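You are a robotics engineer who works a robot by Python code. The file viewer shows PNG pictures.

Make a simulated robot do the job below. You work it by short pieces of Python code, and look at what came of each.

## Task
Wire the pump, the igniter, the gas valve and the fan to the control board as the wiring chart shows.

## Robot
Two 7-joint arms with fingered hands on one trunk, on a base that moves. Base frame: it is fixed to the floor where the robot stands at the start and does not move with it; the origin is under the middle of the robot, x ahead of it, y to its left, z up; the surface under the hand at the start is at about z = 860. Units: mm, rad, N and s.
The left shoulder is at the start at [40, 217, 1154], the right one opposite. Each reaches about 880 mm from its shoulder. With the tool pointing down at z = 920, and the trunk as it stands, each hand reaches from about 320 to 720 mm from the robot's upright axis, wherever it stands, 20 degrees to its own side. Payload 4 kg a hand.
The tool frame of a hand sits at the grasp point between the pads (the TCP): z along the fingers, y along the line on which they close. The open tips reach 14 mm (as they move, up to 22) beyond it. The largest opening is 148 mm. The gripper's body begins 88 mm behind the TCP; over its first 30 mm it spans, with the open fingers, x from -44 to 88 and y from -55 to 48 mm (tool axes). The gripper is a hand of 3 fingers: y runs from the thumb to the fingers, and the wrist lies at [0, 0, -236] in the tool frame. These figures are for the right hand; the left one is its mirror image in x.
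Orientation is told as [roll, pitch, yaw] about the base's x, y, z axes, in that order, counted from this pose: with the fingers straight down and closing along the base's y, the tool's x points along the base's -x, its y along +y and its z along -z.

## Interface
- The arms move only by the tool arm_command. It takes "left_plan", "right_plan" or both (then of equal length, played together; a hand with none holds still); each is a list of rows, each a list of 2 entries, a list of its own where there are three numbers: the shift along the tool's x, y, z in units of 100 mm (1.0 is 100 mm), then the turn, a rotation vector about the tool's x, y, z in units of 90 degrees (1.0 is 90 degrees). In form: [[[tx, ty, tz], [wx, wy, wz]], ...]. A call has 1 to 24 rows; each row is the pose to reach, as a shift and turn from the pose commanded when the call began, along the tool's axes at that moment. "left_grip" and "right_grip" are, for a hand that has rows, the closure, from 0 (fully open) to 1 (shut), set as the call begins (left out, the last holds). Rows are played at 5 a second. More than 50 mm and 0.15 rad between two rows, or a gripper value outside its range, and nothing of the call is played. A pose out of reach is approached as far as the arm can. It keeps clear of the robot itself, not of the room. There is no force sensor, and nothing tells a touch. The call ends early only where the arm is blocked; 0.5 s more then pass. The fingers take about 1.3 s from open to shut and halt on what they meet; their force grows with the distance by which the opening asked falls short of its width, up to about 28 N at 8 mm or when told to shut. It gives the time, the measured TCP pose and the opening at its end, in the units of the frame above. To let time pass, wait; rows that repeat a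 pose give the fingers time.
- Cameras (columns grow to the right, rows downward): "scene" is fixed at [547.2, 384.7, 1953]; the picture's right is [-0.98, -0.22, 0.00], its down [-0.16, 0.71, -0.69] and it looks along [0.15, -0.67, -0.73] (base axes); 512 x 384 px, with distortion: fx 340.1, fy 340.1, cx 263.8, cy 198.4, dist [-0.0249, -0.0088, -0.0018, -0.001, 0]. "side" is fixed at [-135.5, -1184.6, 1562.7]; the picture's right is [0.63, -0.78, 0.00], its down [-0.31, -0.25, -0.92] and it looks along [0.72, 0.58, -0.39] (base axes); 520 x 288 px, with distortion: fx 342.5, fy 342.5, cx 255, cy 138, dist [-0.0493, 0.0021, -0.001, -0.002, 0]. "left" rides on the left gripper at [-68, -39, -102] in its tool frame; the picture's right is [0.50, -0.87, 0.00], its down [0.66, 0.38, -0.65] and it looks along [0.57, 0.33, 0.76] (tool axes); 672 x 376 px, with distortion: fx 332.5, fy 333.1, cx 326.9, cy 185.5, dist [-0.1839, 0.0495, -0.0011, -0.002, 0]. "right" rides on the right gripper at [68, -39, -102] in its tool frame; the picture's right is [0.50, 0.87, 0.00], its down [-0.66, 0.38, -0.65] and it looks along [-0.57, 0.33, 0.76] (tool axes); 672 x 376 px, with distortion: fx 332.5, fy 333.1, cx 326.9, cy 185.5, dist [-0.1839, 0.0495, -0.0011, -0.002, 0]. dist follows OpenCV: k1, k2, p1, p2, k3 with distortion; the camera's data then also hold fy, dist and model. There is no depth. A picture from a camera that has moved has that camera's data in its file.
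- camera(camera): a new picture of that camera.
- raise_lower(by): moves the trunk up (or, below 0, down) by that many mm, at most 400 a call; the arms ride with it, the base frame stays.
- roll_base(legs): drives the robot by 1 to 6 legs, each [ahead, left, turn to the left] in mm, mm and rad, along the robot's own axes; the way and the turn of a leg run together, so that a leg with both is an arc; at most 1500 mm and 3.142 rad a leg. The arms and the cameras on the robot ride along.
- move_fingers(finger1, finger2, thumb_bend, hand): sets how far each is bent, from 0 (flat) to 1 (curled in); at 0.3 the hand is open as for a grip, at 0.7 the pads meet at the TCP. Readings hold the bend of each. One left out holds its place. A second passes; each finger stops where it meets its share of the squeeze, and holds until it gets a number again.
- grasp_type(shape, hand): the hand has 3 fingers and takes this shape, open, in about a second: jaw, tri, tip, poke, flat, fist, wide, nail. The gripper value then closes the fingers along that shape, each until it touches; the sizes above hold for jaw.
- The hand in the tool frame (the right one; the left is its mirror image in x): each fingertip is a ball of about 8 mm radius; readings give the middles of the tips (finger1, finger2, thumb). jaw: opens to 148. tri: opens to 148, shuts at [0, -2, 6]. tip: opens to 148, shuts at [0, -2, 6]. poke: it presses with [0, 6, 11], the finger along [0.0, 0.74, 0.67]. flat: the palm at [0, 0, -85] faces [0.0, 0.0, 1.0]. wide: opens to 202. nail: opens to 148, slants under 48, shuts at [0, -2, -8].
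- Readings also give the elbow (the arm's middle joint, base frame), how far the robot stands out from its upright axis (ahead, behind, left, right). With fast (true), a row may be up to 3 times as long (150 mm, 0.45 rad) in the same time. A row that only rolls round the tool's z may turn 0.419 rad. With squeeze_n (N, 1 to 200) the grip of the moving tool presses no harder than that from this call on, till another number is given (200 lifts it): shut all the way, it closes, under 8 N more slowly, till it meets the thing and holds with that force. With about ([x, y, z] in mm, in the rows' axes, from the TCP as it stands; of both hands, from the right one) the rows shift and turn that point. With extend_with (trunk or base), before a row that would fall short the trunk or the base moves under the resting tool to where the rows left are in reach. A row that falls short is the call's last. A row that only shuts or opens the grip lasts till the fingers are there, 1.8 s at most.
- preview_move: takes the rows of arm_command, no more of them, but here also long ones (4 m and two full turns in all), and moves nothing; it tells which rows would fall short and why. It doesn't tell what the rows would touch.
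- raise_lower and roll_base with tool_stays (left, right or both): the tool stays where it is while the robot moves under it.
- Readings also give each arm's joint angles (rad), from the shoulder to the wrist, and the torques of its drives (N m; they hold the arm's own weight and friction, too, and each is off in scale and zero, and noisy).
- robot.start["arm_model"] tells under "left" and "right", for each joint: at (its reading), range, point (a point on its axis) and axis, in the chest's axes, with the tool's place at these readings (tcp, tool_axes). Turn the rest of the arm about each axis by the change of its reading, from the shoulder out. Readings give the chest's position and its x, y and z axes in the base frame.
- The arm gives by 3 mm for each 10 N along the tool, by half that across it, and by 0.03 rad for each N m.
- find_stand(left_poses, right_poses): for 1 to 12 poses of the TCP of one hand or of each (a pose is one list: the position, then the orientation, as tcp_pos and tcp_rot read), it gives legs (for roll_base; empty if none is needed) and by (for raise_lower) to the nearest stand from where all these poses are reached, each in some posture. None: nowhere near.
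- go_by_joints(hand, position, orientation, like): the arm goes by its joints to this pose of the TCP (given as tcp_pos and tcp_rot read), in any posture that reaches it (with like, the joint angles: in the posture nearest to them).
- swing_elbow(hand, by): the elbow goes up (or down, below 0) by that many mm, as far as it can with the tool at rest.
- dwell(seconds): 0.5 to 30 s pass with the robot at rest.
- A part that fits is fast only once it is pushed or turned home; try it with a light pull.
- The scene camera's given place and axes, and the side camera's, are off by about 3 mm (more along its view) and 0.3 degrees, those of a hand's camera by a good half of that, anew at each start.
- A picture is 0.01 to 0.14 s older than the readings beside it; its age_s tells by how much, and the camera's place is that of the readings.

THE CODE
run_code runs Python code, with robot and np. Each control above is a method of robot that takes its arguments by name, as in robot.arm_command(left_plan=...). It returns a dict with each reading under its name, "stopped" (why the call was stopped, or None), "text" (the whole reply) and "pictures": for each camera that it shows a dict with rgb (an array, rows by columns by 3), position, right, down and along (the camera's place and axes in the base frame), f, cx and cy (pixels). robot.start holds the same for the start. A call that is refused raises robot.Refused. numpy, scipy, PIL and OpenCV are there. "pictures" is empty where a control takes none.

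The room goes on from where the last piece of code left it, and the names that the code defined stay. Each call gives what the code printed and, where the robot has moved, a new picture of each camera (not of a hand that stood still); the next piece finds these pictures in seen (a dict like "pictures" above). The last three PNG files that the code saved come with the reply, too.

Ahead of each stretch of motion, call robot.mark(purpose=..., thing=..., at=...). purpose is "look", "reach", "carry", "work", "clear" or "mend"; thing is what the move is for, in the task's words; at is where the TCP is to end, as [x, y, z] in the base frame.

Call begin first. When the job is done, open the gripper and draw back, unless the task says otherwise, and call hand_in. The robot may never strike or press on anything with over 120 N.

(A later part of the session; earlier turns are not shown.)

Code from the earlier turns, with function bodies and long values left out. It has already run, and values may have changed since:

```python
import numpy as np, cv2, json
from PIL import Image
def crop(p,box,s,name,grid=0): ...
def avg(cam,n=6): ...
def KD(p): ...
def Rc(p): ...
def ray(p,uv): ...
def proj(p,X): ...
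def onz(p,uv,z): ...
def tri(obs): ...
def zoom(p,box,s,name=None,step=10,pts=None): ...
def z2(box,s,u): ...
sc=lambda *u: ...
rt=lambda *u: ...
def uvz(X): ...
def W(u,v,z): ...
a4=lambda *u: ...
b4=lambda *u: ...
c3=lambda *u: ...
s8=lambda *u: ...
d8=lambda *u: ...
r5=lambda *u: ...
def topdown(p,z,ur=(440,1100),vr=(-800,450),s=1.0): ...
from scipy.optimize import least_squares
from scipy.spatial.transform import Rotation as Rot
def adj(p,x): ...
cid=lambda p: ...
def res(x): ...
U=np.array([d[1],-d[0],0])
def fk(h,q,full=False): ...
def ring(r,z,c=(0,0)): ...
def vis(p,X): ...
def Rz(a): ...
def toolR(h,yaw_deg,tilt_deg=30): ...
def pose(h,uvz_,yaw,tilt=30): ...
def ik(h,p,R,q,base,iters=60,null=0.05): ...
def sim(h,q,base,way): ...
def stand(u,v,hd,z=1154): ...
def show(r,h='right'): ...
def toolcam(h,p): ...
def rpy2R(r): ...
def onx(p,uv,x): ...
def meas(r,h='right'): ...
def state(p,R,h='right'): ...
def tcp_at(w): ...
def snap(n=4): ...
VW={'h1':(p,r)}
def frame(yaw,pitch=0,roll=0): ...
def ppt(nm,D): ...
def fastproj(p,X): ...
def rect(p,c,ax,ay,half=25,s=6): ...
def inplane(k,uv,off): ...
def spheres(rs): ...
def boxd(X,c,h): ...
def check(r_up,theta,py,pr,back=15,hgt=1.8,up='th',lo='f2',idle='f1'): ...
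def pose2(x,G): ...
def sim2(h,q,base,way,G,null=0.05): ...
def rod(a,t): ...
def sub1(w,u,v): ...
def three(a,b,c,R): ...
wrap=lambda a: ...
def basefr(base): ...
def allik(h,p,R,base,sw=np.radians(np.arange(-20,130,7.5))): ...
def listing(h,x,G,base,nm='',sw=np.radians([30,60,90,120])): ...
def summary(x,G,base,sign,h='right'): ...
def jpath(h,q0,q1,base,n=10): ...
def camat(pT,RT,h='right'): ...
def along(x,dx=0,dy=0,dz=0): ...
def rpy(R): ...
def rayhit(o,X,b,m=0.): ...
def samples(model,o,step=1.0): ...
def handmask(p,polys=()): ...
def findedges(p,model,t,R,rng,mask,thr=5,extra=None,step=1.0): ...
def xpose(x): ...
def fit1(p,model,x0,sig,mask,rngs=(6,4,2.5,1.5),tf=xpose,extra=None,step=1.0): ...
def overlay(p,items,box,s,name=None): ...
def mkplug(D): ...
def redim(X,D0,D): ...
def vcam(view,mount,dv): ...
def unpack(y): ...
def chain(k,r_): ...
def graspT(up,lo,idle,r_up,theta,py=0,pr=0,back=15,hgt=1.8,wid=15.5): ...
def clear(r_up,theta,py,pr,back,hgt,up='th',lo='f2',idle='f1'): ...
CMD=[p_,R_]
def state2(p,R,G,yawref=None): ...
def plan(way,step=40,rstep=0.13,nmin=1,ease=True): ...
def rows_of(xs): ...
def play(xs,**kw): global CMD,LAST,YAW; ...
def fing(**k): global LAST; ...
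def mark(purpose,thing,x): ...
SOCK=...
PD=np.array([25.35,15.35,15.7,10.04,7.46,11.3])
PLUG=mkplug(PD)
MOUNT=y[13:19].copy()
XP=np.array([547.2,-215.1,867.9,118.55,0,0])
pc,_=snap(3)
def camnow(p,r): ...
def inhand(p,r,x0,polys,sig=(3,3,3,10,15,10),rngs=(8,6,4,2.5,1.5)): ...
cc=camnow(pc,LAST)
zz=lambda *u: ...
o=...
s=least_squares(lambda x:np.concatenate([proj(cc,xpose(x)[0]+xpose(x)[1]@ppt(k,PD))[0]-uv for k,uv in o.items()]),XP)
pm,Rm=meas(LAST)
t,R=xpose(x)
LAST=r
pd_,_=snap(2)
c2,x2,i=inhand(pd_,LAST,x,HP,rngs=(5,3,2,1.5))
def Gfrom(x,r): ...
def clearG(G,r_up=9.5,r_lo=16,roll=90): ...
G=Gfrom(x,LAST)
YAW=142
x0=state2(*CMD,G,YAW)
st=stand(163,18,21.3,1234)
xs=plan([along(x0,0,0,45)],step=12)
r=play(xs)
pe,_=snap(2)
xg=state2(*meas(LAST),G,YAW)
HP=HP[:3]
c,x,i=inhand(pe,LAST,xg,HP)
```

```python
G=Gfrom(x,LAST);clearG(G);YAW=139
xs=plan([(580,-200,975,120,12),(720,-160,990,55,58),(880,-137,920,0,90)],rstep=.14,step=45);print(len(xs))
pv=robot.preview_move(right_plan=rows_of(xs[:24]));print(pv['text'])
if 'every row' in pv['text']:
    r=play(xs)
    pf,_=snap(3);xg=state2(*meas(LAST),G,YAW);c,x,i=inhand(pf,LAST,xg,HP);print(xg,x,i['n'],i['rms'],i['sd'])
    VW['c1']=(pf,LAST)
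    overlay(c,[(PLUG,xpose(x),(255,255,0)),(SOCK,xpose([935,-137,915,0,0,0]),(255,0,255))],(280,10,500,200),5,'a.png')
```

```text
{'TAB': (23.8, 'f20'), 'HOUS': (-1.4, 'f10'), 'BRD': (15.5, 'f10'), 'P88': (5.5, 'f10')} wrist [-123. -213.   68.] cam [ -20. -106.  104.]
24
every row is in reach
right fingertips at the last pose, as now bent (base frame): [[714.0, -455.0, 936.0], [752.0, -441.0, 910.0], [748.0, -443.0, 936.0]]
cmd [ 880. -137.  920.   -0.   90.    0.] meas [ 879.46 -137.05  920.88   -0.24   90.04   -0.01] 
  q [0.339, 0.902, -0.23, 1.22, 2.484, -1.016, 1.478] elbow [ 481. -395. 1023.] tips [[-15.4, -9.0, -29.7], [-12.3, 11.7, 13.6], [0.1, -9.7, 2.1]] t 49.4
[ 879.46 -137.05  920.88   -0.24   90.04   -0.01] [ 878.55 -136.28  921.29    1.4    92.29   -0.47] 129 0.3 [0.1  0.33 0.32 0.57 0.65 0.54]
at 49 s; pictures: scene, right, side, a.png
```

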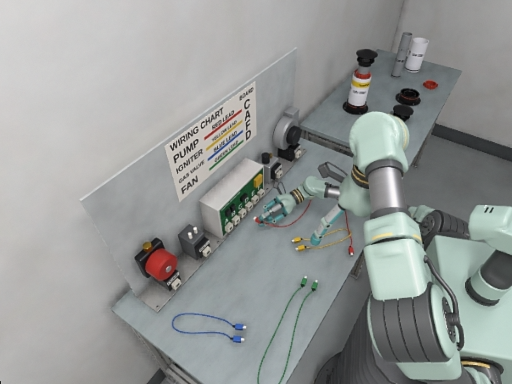

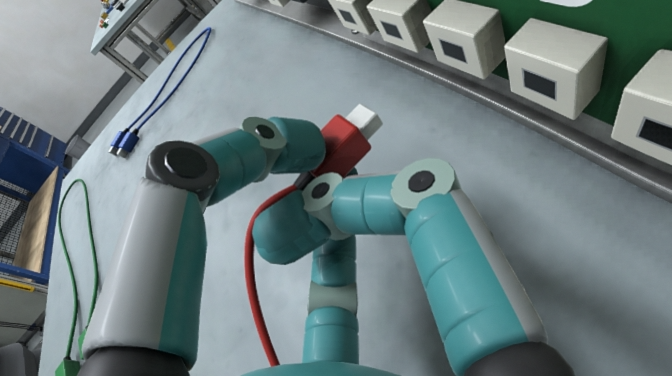

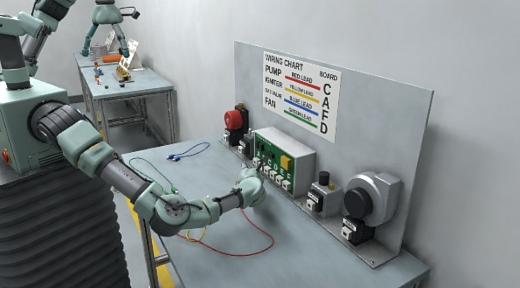

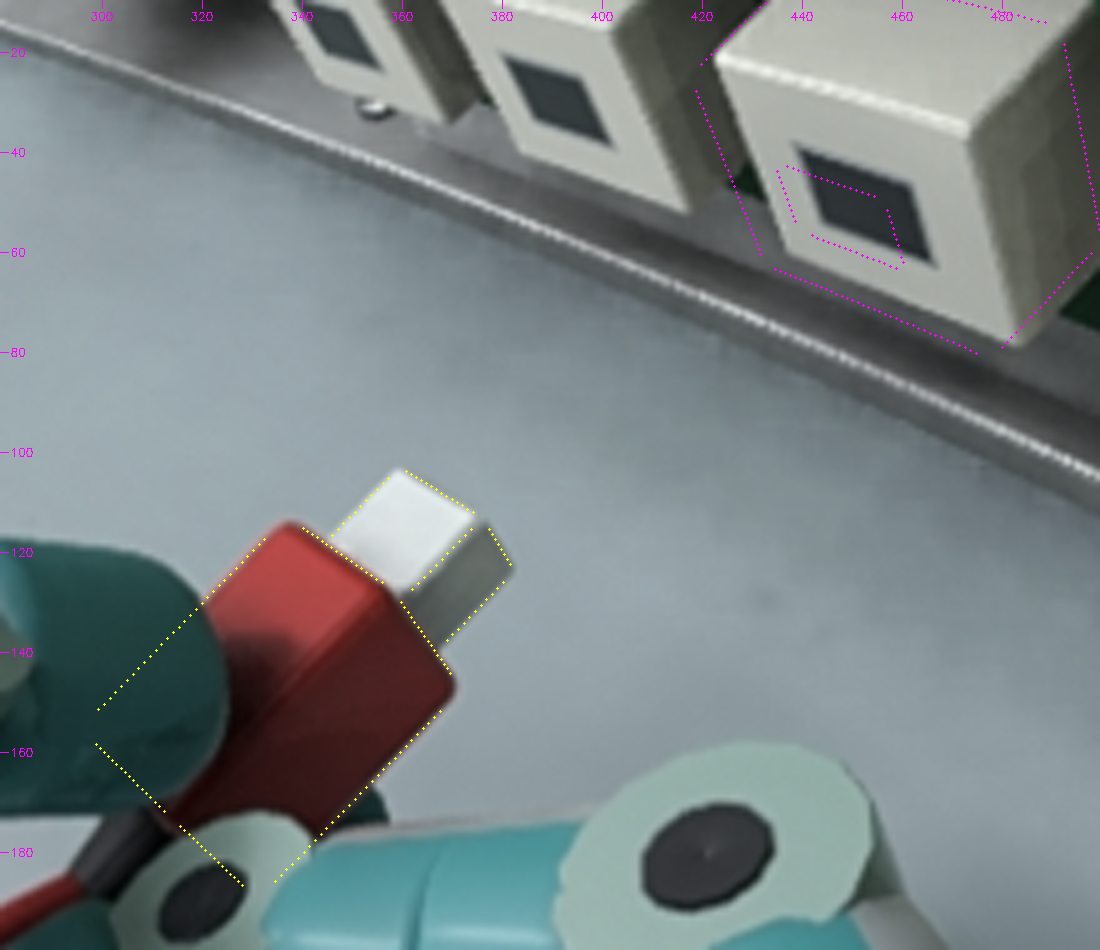

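```python
def mkrow(Ds,offs):
    hw,hh,Hw,Hh=Ds;m=[]
    for o in offs: m+=[dict(c=np.array([8.5,o,0]),h=np.array([8.5,Hw/2,Hh/2]),rho=0.8,crease=False),dict(c=np.array([0,o,0.]),h=np.array([0,hw/2,hh/2]),rho=0,flat=True)]
    return m
DS=np.array([13.5,8.7,29.6,24.8]);OFF=[88,44,0,-44,-88]
front=lambda X:(X@U<939.5)
msk=handmask(pf,HP)
xs_,i=fit1(c,mkrow(DS,OFF),[935,-139,916,0,0,0],[3,3,3,.3,.2,.2],msk,rngs=(8,6,4,3,2,1.5),extra=front);print(xs_,i['n'],i['rms'],i['sd'])
def redimS(X,D0,D,offs):
    o=np.array(offs)[np.abs(X[:,1:2]-np.array(offs)).argmin(1)];Y=X.copy();Y[:,1]-=o
    hole=(abs(Y[:,1])<D0[0]/2+.1)&(abs(Y[:,2])<D0[1]/2+.1)
    Y[:,1:]*=np.where(hole[:,None],D[:2]/D0[:2],D[2:]/D0[2:]);Y[:,1]+=o;return Y
yy=np.r_[xs_,DS]
for rng in(3,2,1.5,1.5):
    D0=yy[6:].copy();X,e,n=findedges(c,mkrow(D0,OFF),*xpose(yy[:6]),rng,msk,extra=front)
    def f(q):
        t,R=xpose(q[:6]);r_=((fastproj(c,t+redimS(X,D0,q[6:],OFF)@R.T)-e)*n).sum(1)/.5
        return np.r_[np.sign(r_)*np.sqrt(np.log1p(r_**2)),q[3:6]/.25]
    s=least_squares(f,yy);yy=s.x
print(yy,np.sqrt(np.diag(np.linalg.inv(s.jac.T@s.jac))),np.std(s.fun))
overlay(c,[(mkrow(yy[6:],OFF),xpose(yy[:6]),(255,0,255))],(320,0,672,180),4,'a.png')
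```

```text
[ 937.15 -138.31  915.13    0.01    0.04   -0.11] 407 0.37 [0.07 0.06 0.11 0.04 0.07 0.11]
[ 937.14 -138.42  914.92    0.02    0.04    0.12   13.29    9.44   29.81   24.48] [0.08 0.07 0.11 0.05 0.07 0.2  0.09 0.09 0.09 0.17] 0.3704239863340051
at 49 s; pictures: a.png
```

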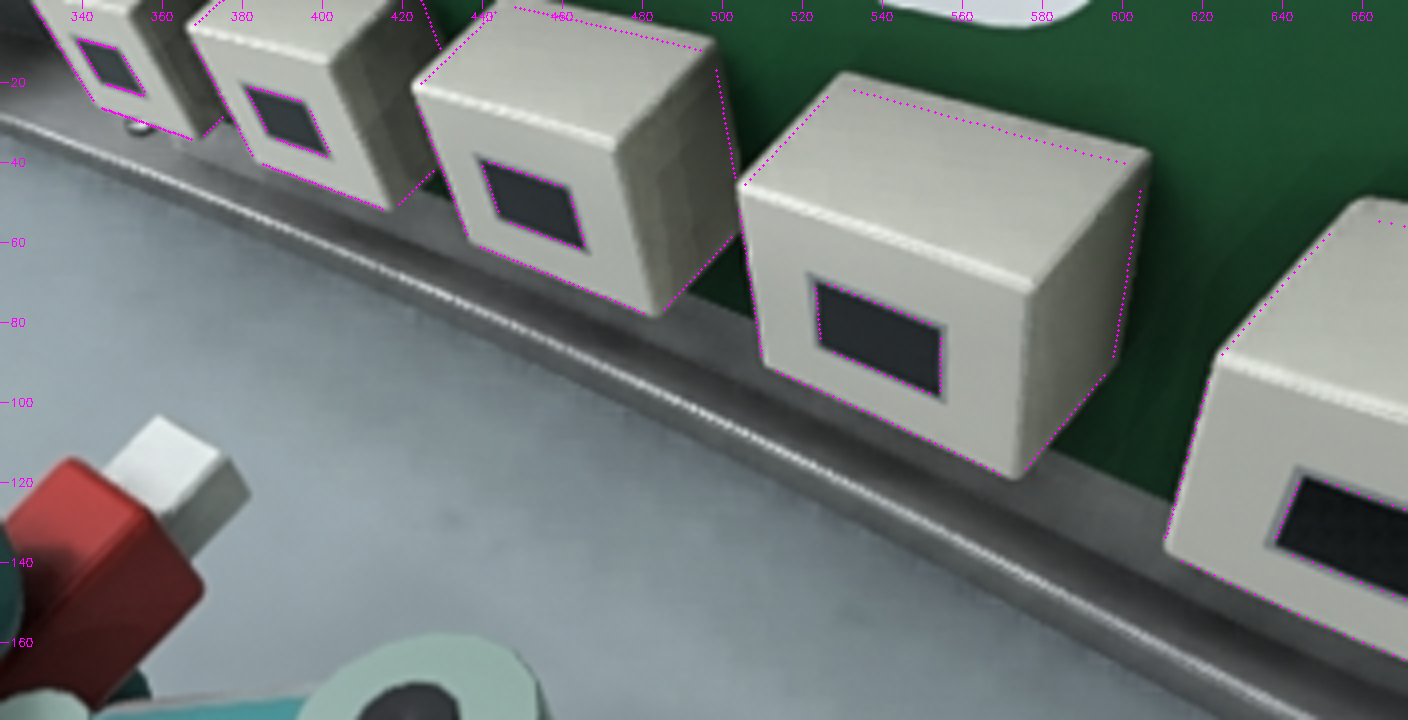

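```python
DS=np.array([13.3,9.4,29.9,24.8])
def mkrow(Ds,offs):
    hw,hh,Hw,Hh=Ds;m=[]
    for o in offs: m+=[dict(c=np.array([9.2,o,0]),h=np.array([9.2,Hw/2,Hh/2]),rho=0.8,crease=False),dict(c=np.array([0,o,0.]),h=np.array([0,hw/2,hh/2]),rho=0,flat=True)]
    return m
def setG(x):
    global G
    t,R=xpose(x);G=(R.T@(CMD[0]-t),R.T@CMD[1])
def look(sock0,offs,n=3,name='a.png',box=(290,50,470,200),s=6,srng=(5,3,2,1.5),ssig=2,prng=(6,4,2.5,1.5),psig=(3,3,3,10,15,10)):
    p,_=snap(n);xg=state2(*CMD,G,YAW);c=camnow(p,LAST);m=handmask(p,HP)
    us=sock0[0]
    x,i=fit1(c,PLUG,xg,psig,m,prng,step=.6,extra=lambda X:X@U<us-1.2)
    t,R=xpose(x);o=R.T@(c['position']-t)
    def ex(X):
        Y=(X-t)@R;return (X@U<us+3)&~rayhit(o,Y,PLUG[0],1.)&~rayhit(o,Y,PLUG[1],1.)
    xs,j=fit1(c,mkrow(DS,offs),list(sock0)+[0,0,0],[ssig]*3+[.2,.2,.2],m,srng,extra=ex)
    tip=uvz(t+R@[PD[3],0,0])
    print('plug',x,i['n'],i['rms'],'\nsock',xs[:4],j['n'],j['rms'],j['sd'][:3],'\n tip-sock',tip-xs[:3],'face-sock',x[:3]-xs[:3])
    overlay(c,[(PLUG,xpose(x),(255,255,0)),(mkrow(DS,offs),xpose(xs),(255,0,255))],box,s,name)
    return x,xs,c
SC=yy[:3].copy();setG(x)
mark('work','red lead, plug into board socket C',(*SC,0,90))
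r=play(plan([(SC[0]-14,SC[1],SC[2],0,90,0)],step=15))
x,xs_,c=look(SC,OFF)
```

```text
cmd [ 923.14 -138.42  914.92    0.     90.     -0.  ] meas [ 922.47 -136.66  916.01    0.26   90.13   -0.18] 
  q [0.534, 0.834, -0.298, 0.979, 2.447, -1.124, 1.457] elbow [ 516. -359. 1032.] tips [[-15.4, -9.0, -29.7], [-12.3, 11.7, 13.6], [0.1, -9.7, 2.1]] t 50.5
plug [ 923.05 -137.16  914.84    0.77   90.33   -0.62] 133 0.4 
sock [ 937.07 -138.39  915.4    -0.06] 417 0.35 [0.03 0.02 0.09] 
 tip-sock [-3.99  1.36 -0.66] face-sock [-14.03   1.22  -0.56]
at 50 s; pictures: scene, right, side, a.png
```

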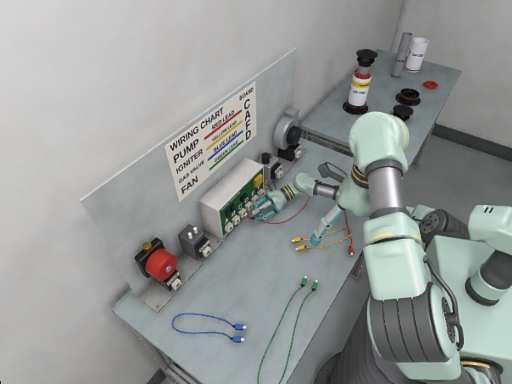

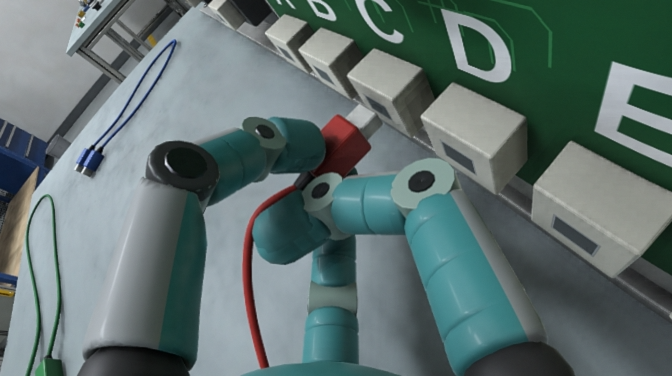

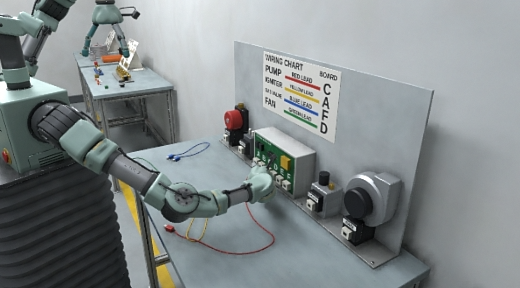

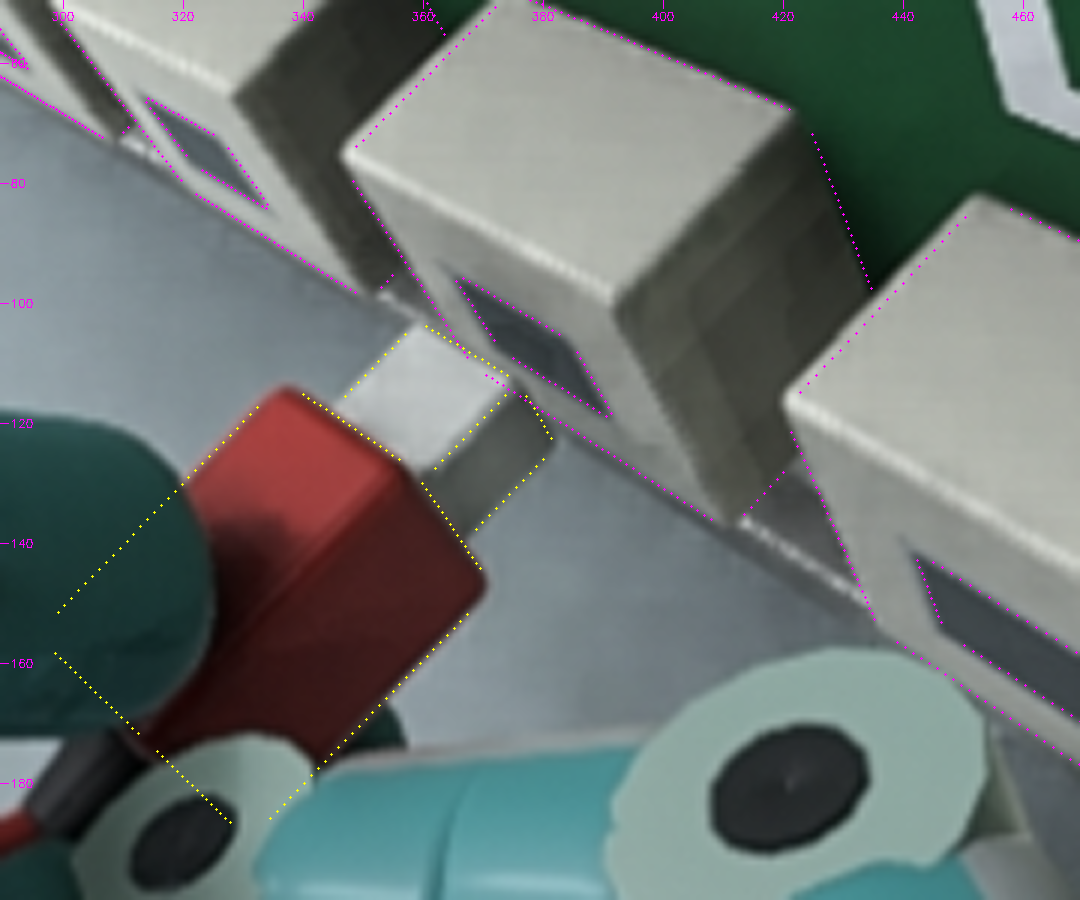

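```python
def cur(): return state2(*CMD,G,YAW)
x1=cur()+[1,-1.2,.5,-.4,0,.3]
r=play([x1,x1+[2,0,0,0,0,0],x1+[4.5,0,0,0,0,0],x1+[7,0,0,0,0,0]]);print(r['right_joint torques'])
x,xs_,c=look(SC,OFF)
```

```text
cmd [ 931.14 -139.62  915.42   -0.4    90.      0.3 ] meas [ 929.61 -140.15  916.7    -0.25   89.88    0.53] 
  q [0.56, 0.824, -0.297, 0.939, 2.442, -1.134, 1.438] elbow [ 523. -352. 1034.] tips [[-15.4, -9.0, -29.7], [-14.2, 11.0, 13.3], [0.1, -9.7, 2.1]] t 51.8
[15.79, 13.3, 4.37, 4.63, 0.67, 0.45, -0.01]
plug [ 928.18 -140.25  915.59   -5.8    89.12    1.4 ] 93 0.28 
sock [ 937.57 -139.08  914.98   -0.05] 320 0.39 [0.03 0.02 0.12] 
 tip-sock [ 0.59 -2.18  0.86] face-sock [-9.4  -1.17  0.61]
at 52 s; pictures: scene, right, side, a.png
```

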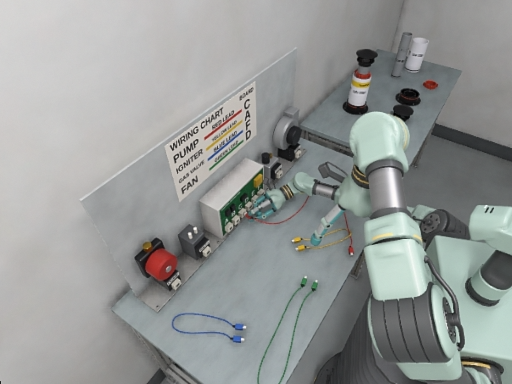

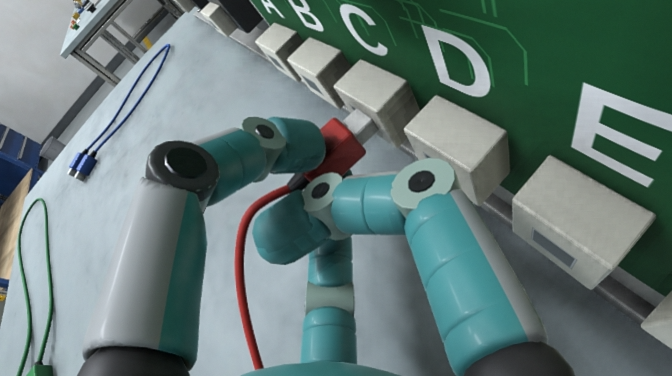

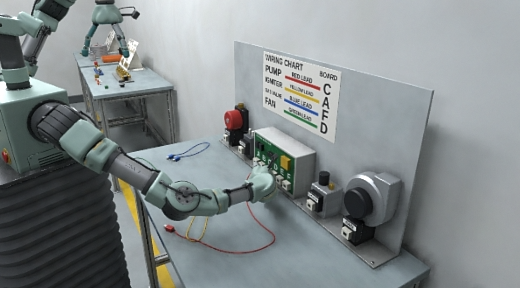

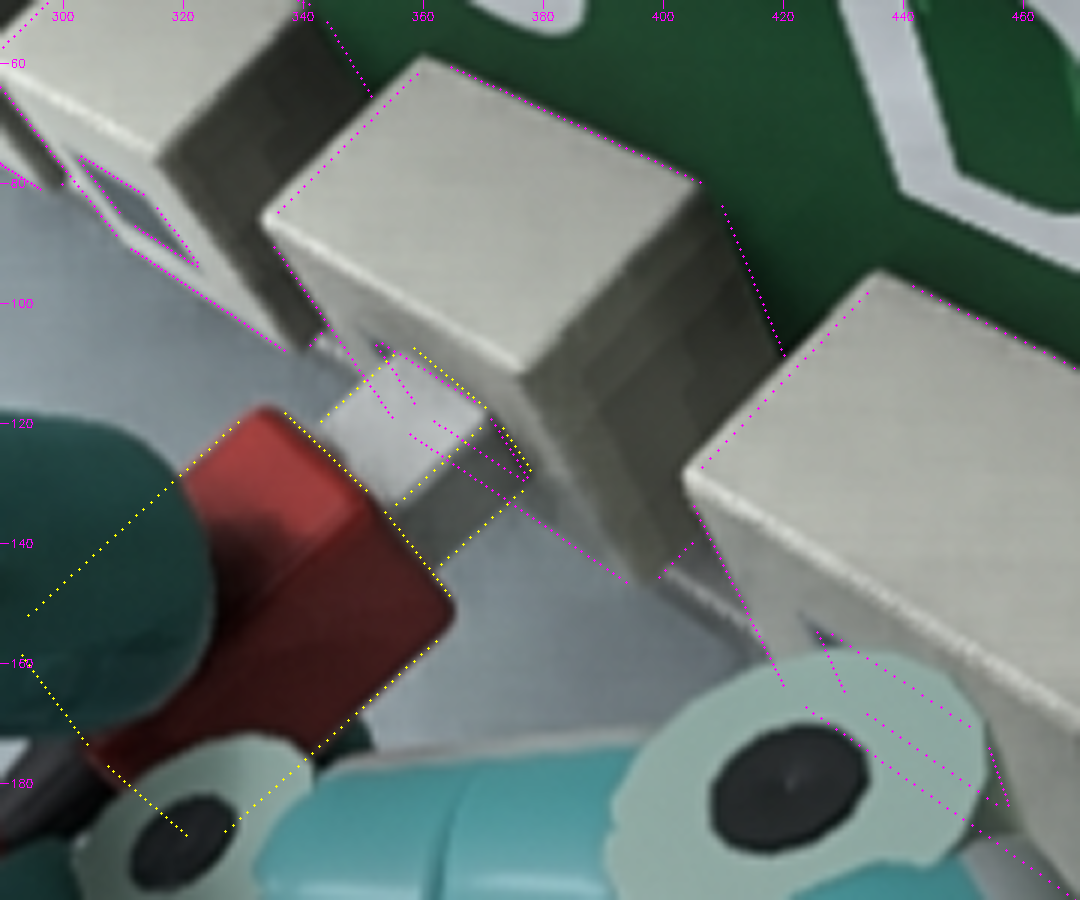

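```python
mark('mend','red lead, realign plug at socket C',(*SC,0,90))
x1=cur()+[-5,1.0,-.5,0,0,0]
r=play([cur()+[-3,.3,0,0,0,0],x1]);print(r['right_joint torques'])
x,xs_,c=look(SC,OFF)
```

```text
cmd [ 926.14 -138.62  914.92   -0.4    90.      0.3 ] meas [ 925.64 -137.67  915.     -0.37   89.88    0.53] 
  q [0.532, 0.829, -0.291, 0.979, 2.435, -1.107, 1.443] elbow [ 517. -356. 1032.] tips [[-15.4, -9.0, -29.7], [-14.2, 11.0, 13.3], [0.1, -9.7, 2.1]] t 52.7
[13.9, 14.39, 4.5, 5.9, 0.76, 0.18, 0.01]
plug [ 923.93 -136.91  914.56   -1.8    89.17    0.53] 122 0.39 
sock [ 937.41 -138.31  914.96   -0.01] 387 0.35 [0.03 0.02 0.09] 
 tip-sock [-3.44  1.09 -0.31] face-sock [-13.48   1.41  -0.4 ]
at 53 s; pictures: scene, right, side, a.png
```

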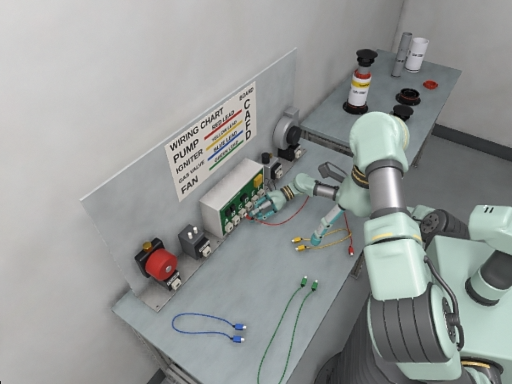

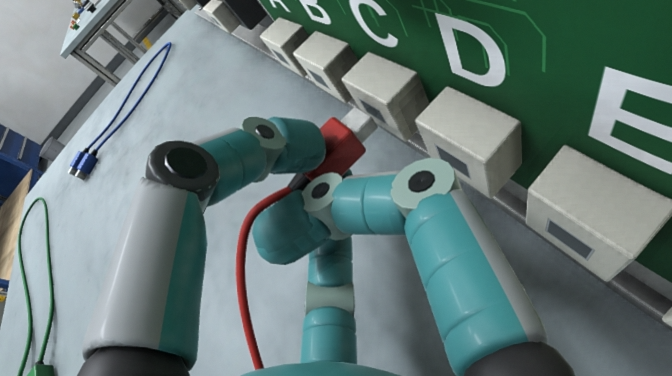

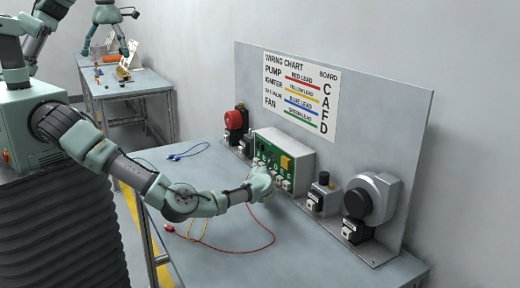

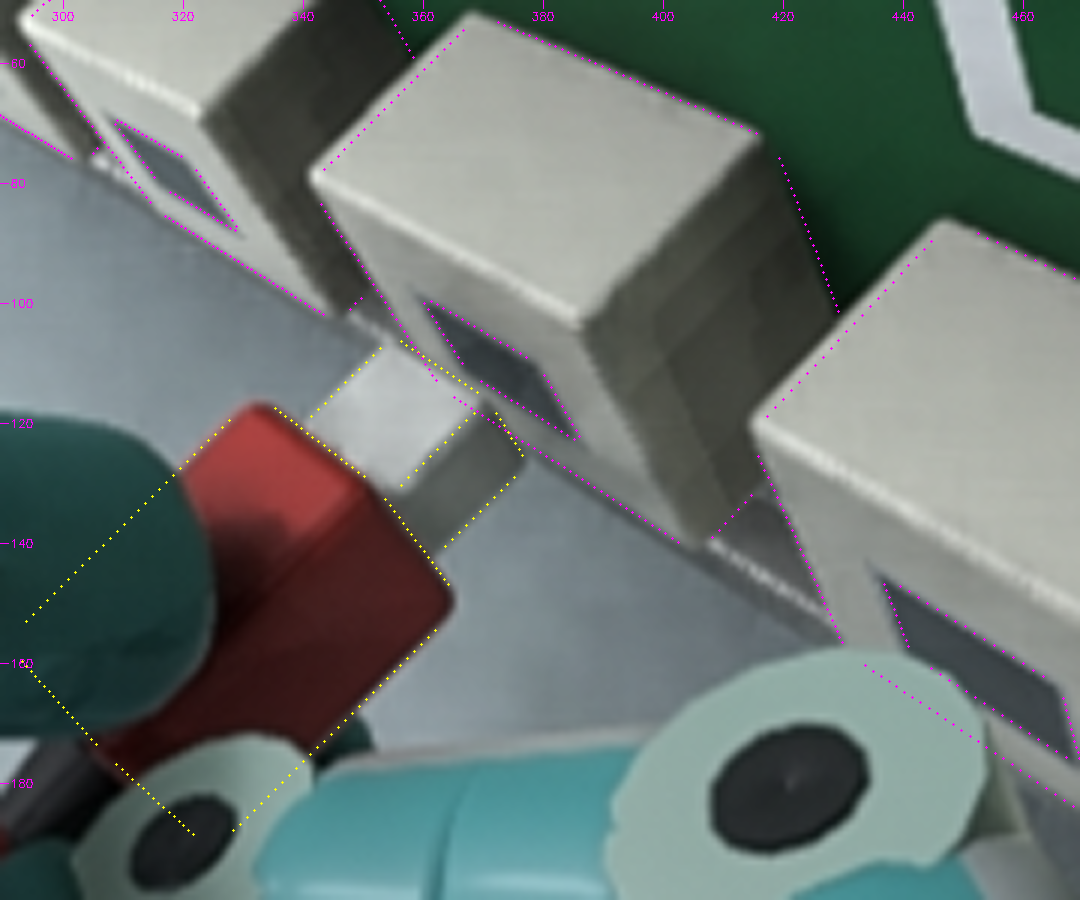

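```python
def camnow(p,r):
    pm,Rm=meas(r);q=toolcam('right',p);Rr=Rm@Rot.from_rotvec(MOUNT[3:]).as_matrix()@CROT
    q['position']=pm+Rm@(np.array([68,-39,-102.])+MOUNT[:3]);q['right'],q['down'],q['along']=Rr.T;return q
CROT=Rot.from_matrix([meas(v[1])[1].T@Rc(v[0]).T for v in VW.values()]).mean().as_matrix()
print(np.mean([meas(v[1])[1].T@(v[0]['position']-meas(v[1])[0]) for v in VW.values()],0))
HIST=[];GM=None
def look(sock0,offs,n=3,name='a.png',box=(290,50,470,200),s=6,srng=(5,3,2,1.5),ssig=2,prng=(6,4,2.5,1.5),psig=(2,2,2,6,6,6),pr_=None):
    global GM
    p,r_=(snap(n)[0],LAST) if pr_ is None else pr_
    c=camnow(p,r_);m=handmask(p,HP);xg=state2(*meas(r_),GM if GM is not None else G,YAW);us=sock0[0]
    xs,j=fit1(c,mkrow(DS,offs),list(sock0)+[0,0,0],[ssig]*3+[.2,.2,.2],m,srng[:2],extra=lambda X:(X@U<us+3)&~rayhit(xpose(xg)[1].T@(c['position']-xpose(xg)[0]),(X-xpose(xg)[0])@xpose(xg)[1],dict(c=np.array([-7.,0,0]),h=np.array([18,8.,8])),1.));us=xs[0]
    x,i=fit1(c,PLUG,xg,psig,m,prng,step=.6,extra=lambda X:X@U<us-1.0)
    t,R=xpose(x);o=R.T@(c['position']-t)
    def ex(X):
        Y=(X-t)@R;return (X@U<us+3)&~rayhit(o,Y,PLUG[0],1.)&~rayhit(o,Y,PLUG[1],1.)
    xs,j=fit1(c,mkrow(DS,offs),list(xs[:3])+[0,0,0],[ssig]*3+[.2,.2,.2],m,srng[1:],extra=ex)
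    tip=uvz(t+R@[PD[3],0,0]);GM=Gfrom(x,r_);tips=[GM[0]+GM[1]@np.array(f) for f in r_['right_fingertips'][1:]]
    print('plug',x,i['n'],i['rms'],'f2,th in plug',tips[0],tips[1],'\nsock',xs[:4],j['n'],j['rms'],'\n tip-sock',tip-xs[:3],'face-sock',x[:3]-xs[:3])
    HIST.append((p,r_,x,xs))
    overlay(c,[(PLUG,xpose(x),(255,255,0)),(mkrow(DS,offs),xpose(xs),(255,0,255))],box,s,name)
    return x,xs,c
look(SC,OFF,pr_=VW['c1']);look(SC,OFF)
mark('work','red lead, plug into board socket C',(*SC,0,90))
r=play([cur()+[1.3,0,-.1,0,0,0],cur()+[2.6,0,-.2,0,0,0]]);print(r['right_joint torques'])
x,xs_,c=look(SC,OFF)
```

```text
[  67.61  -38.85 -102.84]
plug [ 879.19 -135.98  921.42    1.37   92.3    -0.49] 129 0.3 f2,th in plug [-20.26 -11.58  -0.17] [-22.33  15.39   3.35] 
sock [ 937.81 -138.16  915.06   -0.03] 410 0.25 
 tip-sock [-48.58   2.42   6.27] face-sock [-58.62   2.18   6.35]
plug [ 924.59 -137.    914.95   -2.64   88.9     1.34] 115 0.27 f2,th in plug [-20.14 -12.27   0.25] [-19.7   14.87   4.85] 
sock [ 938.03 -138.1   915.05    0.01] 390 0.35 
 tip-sock [-3.41  0.64  0.14] face-sock [-13.44   1.1   -0.1 ]
cmd [ 928.74 -138.62  914.72   -0.4    90.      0.3 ] meas [ 928.2  -138.99  915.01   -0.34   90.06    0.47] 
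  q [0.541, 0.827, -0.291, 0.965, 2.438, -1.115, 1.44] elbow [ 518. -353. 1031.] tips [[-15.4, -9.0, -29.7], [-14.2, 11.0, 13.3], [0.1, -9.7, 2.1]] t 53.3
[15.13, 12.93, 3.8, 5.26, 0.74, 0.11, 0.02]
plug [ 927.09 -137.82  914.43   -1.39   89.36    0.13] 122 0.33 f2,th in plug [-19.82 -12.14   0.38] [-20.02  15.04   4.85] 
sock [ 938.92 -138.52  914.83    0.03] 361 0.39 
 tip-sock [-1.79  0.46 -0.38] face-sock [-11.83   0.7   -0.4 ]
at 53 s; pictures: scene, side, a.png
```

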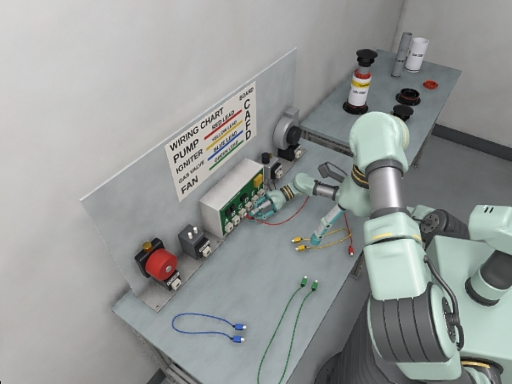

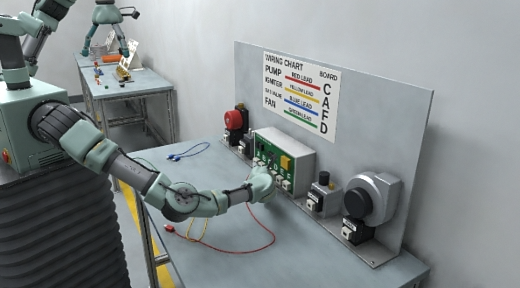

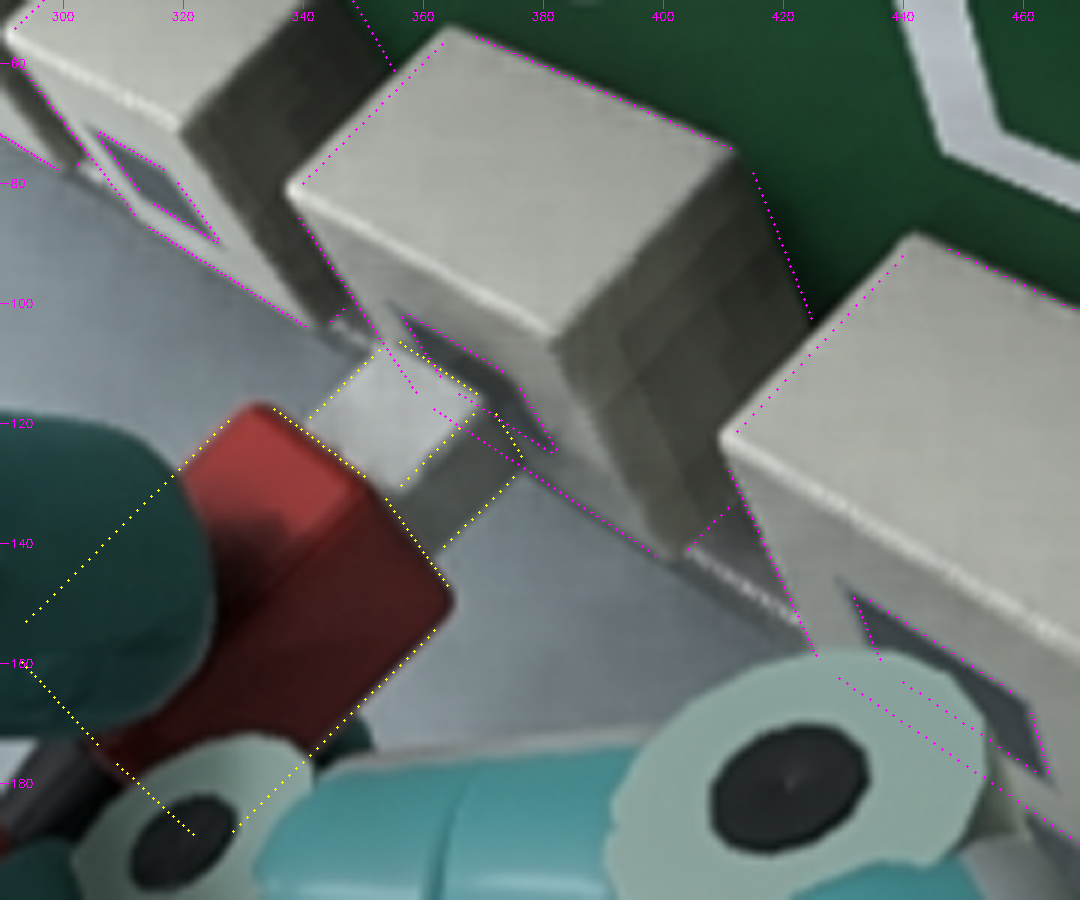

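```python
x1=cur()
r=play([x1+[d,.2,0,0,0,0] for d in(1.5,3,5)]);print(r['right_joint torques'])
x,xs_,c=look(xs_[:3],OFF)
```

```text
cmd [ 933.74 -138.42  914.72   -0.4    90.      0.3 ] meas [ 932.91 -138.43  915.39   -0.28   89.97    0.43] 
  q [0.571, 0.813, -0.298, 0.918, 2.44, -1.143, 1.431] elbow [ 525. -349. 1035.] tips [[-15.4, -9.0, -29.7], [-13.8, 9.9, 13.1], [0.1, -9.7, 2.1]] t 54.3
[16.15, 13.17, 4.25, 4.71, 0.62, 0.49, 0.03]
plug [ 931.18 -137.33  915.15   -2.82   91.71    1.33] 88 0.26 f2,th in plug [-19.57 -10.87   1.07] [-18.97  15.31   4.62] 
sock [ 938.64 -138.18  915.85   -0.04] 332 0.39 
 tip-sock [ 2.56  0.36 -0.46] face-sock [-7.46  0.85 -0.7 ]
at 55 s; pictures: scene, right, side, a.png
```

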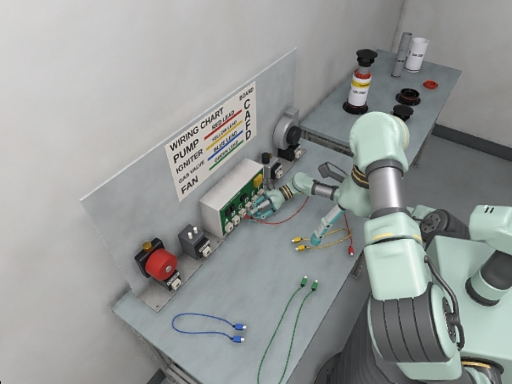

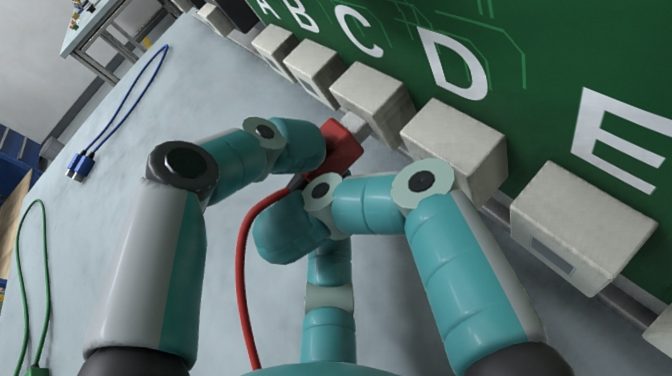

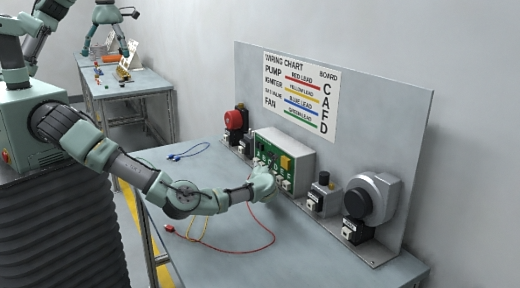

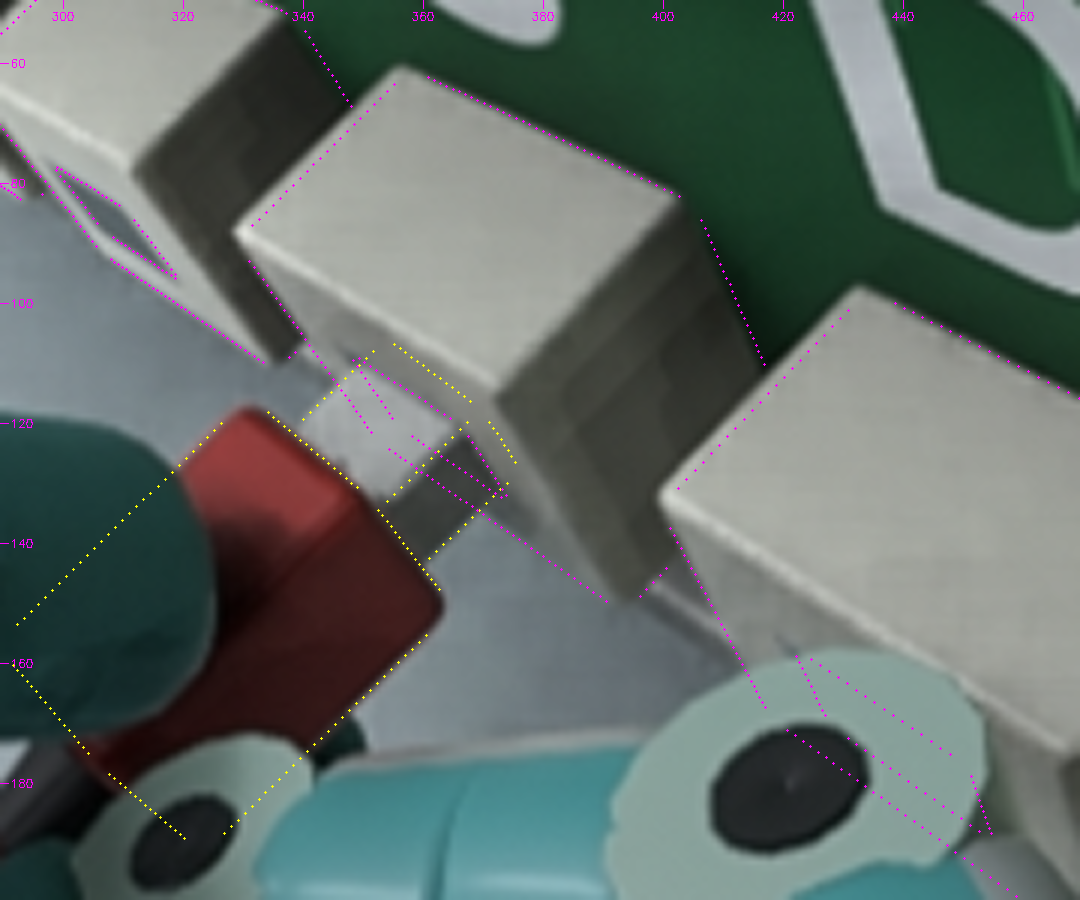

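```python
x1=cur()
r=play([x1+[d,0,0,0,0,0] for d in(2,4.5,7,8.5)]);print(r['right_joint torques'])
x,xs_,c=look(xs_[:3],OFF)
```

```text
cmd [ 942.24 -138.42  914.72   -0.4    90.      0.3 ] meas [ 937.94 -138.69  915.07   -0.2    89.92    0.42] 
  q [0.614, 0.796, -0.305, 0.853, 2.44, -1.176, 1.422] elbow [ 534. -342. 1037.] tips [[-16.6, -9.5, -30.7], [-17.8, 8.1, 13.8], [0.1, -9.7, 2.1]] t 56.1
[16.77, 14.3, 4.55, 4.08, 0.33, 1.4, 0.06]
plug [ 936.81 -135.76  913.32   -0.52   90.28   -1.52] 43 0.44 f2,th in plug [-23.2  -11.13  -0.63] [-20.49  15.74   6.08] 
sock [ 937.9  -138.51  915.68   -0.45] 249 0.58 
 tip-sock [ 8.94  2.66 -2.63] face-sock [-1.1   2.75 -2.36]
at 56 s; pictures: scene, right, side, a.png
```

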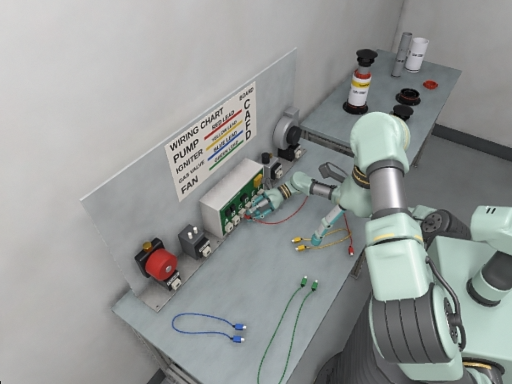

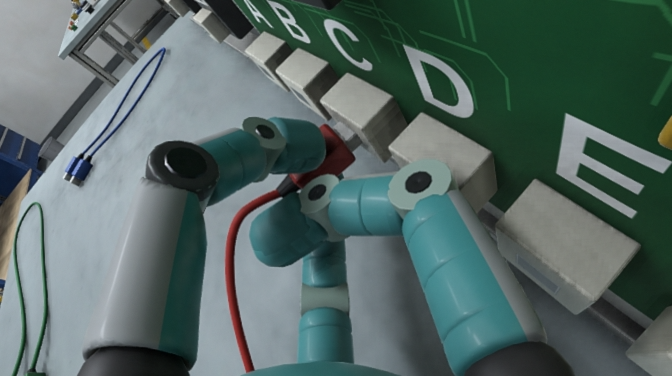

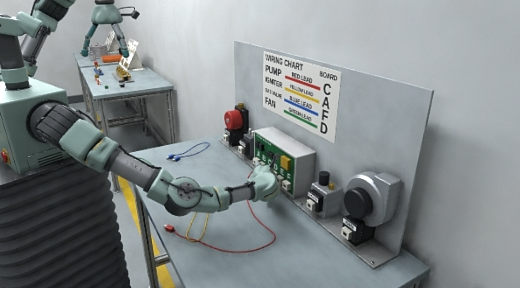

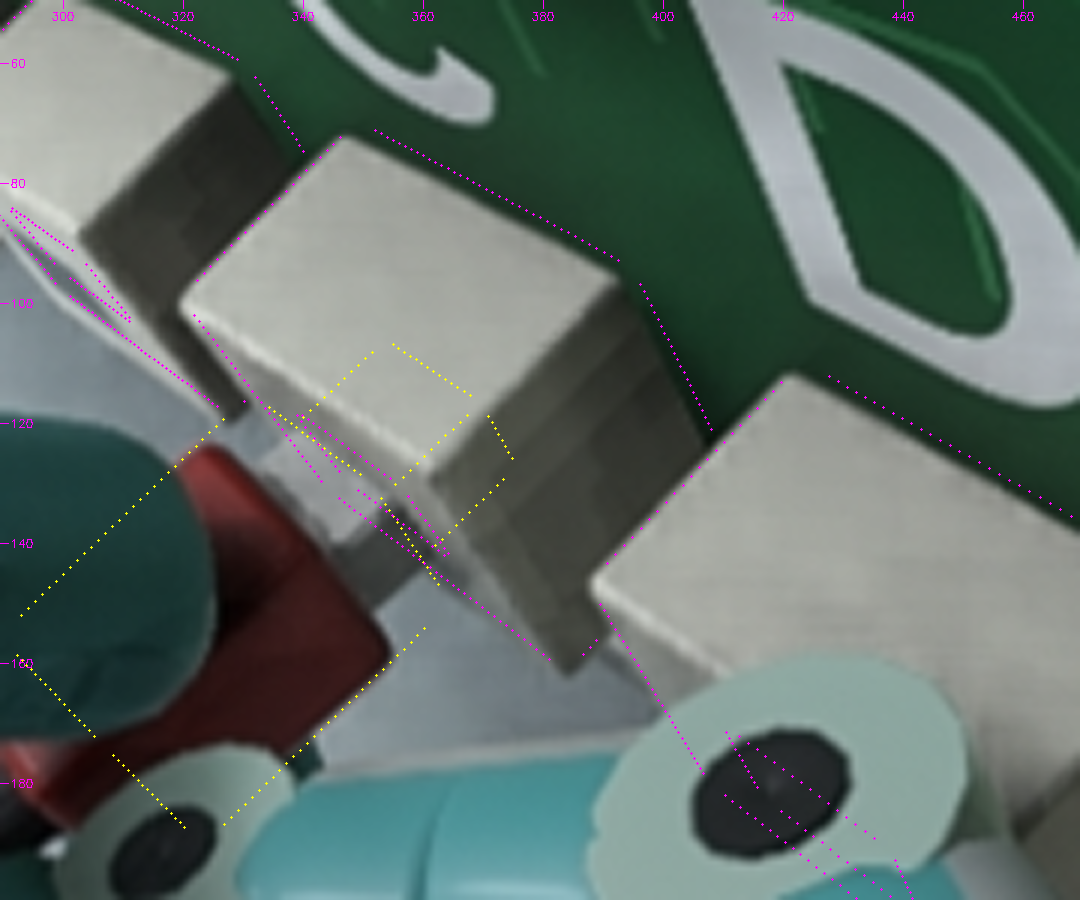

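```python
p_,r_=HIST[-1][:2]
GM=Gfrom(HIST[-2][2],HIST[-2][1]);GM=(GM[0]+[5,0,0],GM[1])
HP2=[[(241,124),(268,119),(288,138),(286,152),(264,186),(241,180)],[(297,186),(318,171),(340,171),(346,182),(346,230),(297,230)],[(335,177),(396,169),(416,155),(460,155),(460,230),(335,230)]]
HP=HP2
x,xs_,c=look([940,-138.5,915.5],OFF,pr_=(p_,r_),box=(270,90,400,200),s=9)
Image.fromarray(np.hstack([zoom(HIST[k][0],(290,90,390,190),5) for k in(-4,-3,-1)])).save('b.png')
s_=avg('scene',4);zoom(s_,(228,185,298,235),16,'c.png')
```

```text
plug [ 931.65 -138.48  916.16   -7.03   91.24   -0.74] 77 0.3 f2,th in plug [-18.46 -13.62  -1.06] [-14.63  13.32   4.77] 
sock [ 939.07 -138.87  916.23   -0.12] 212 0.58 
 tip-sock [ 2.55 -0.84 -0.19] face-sock [-7.41  0.39 -0.06]
at 56 s; pictures: a.png, b.png, c.png
```

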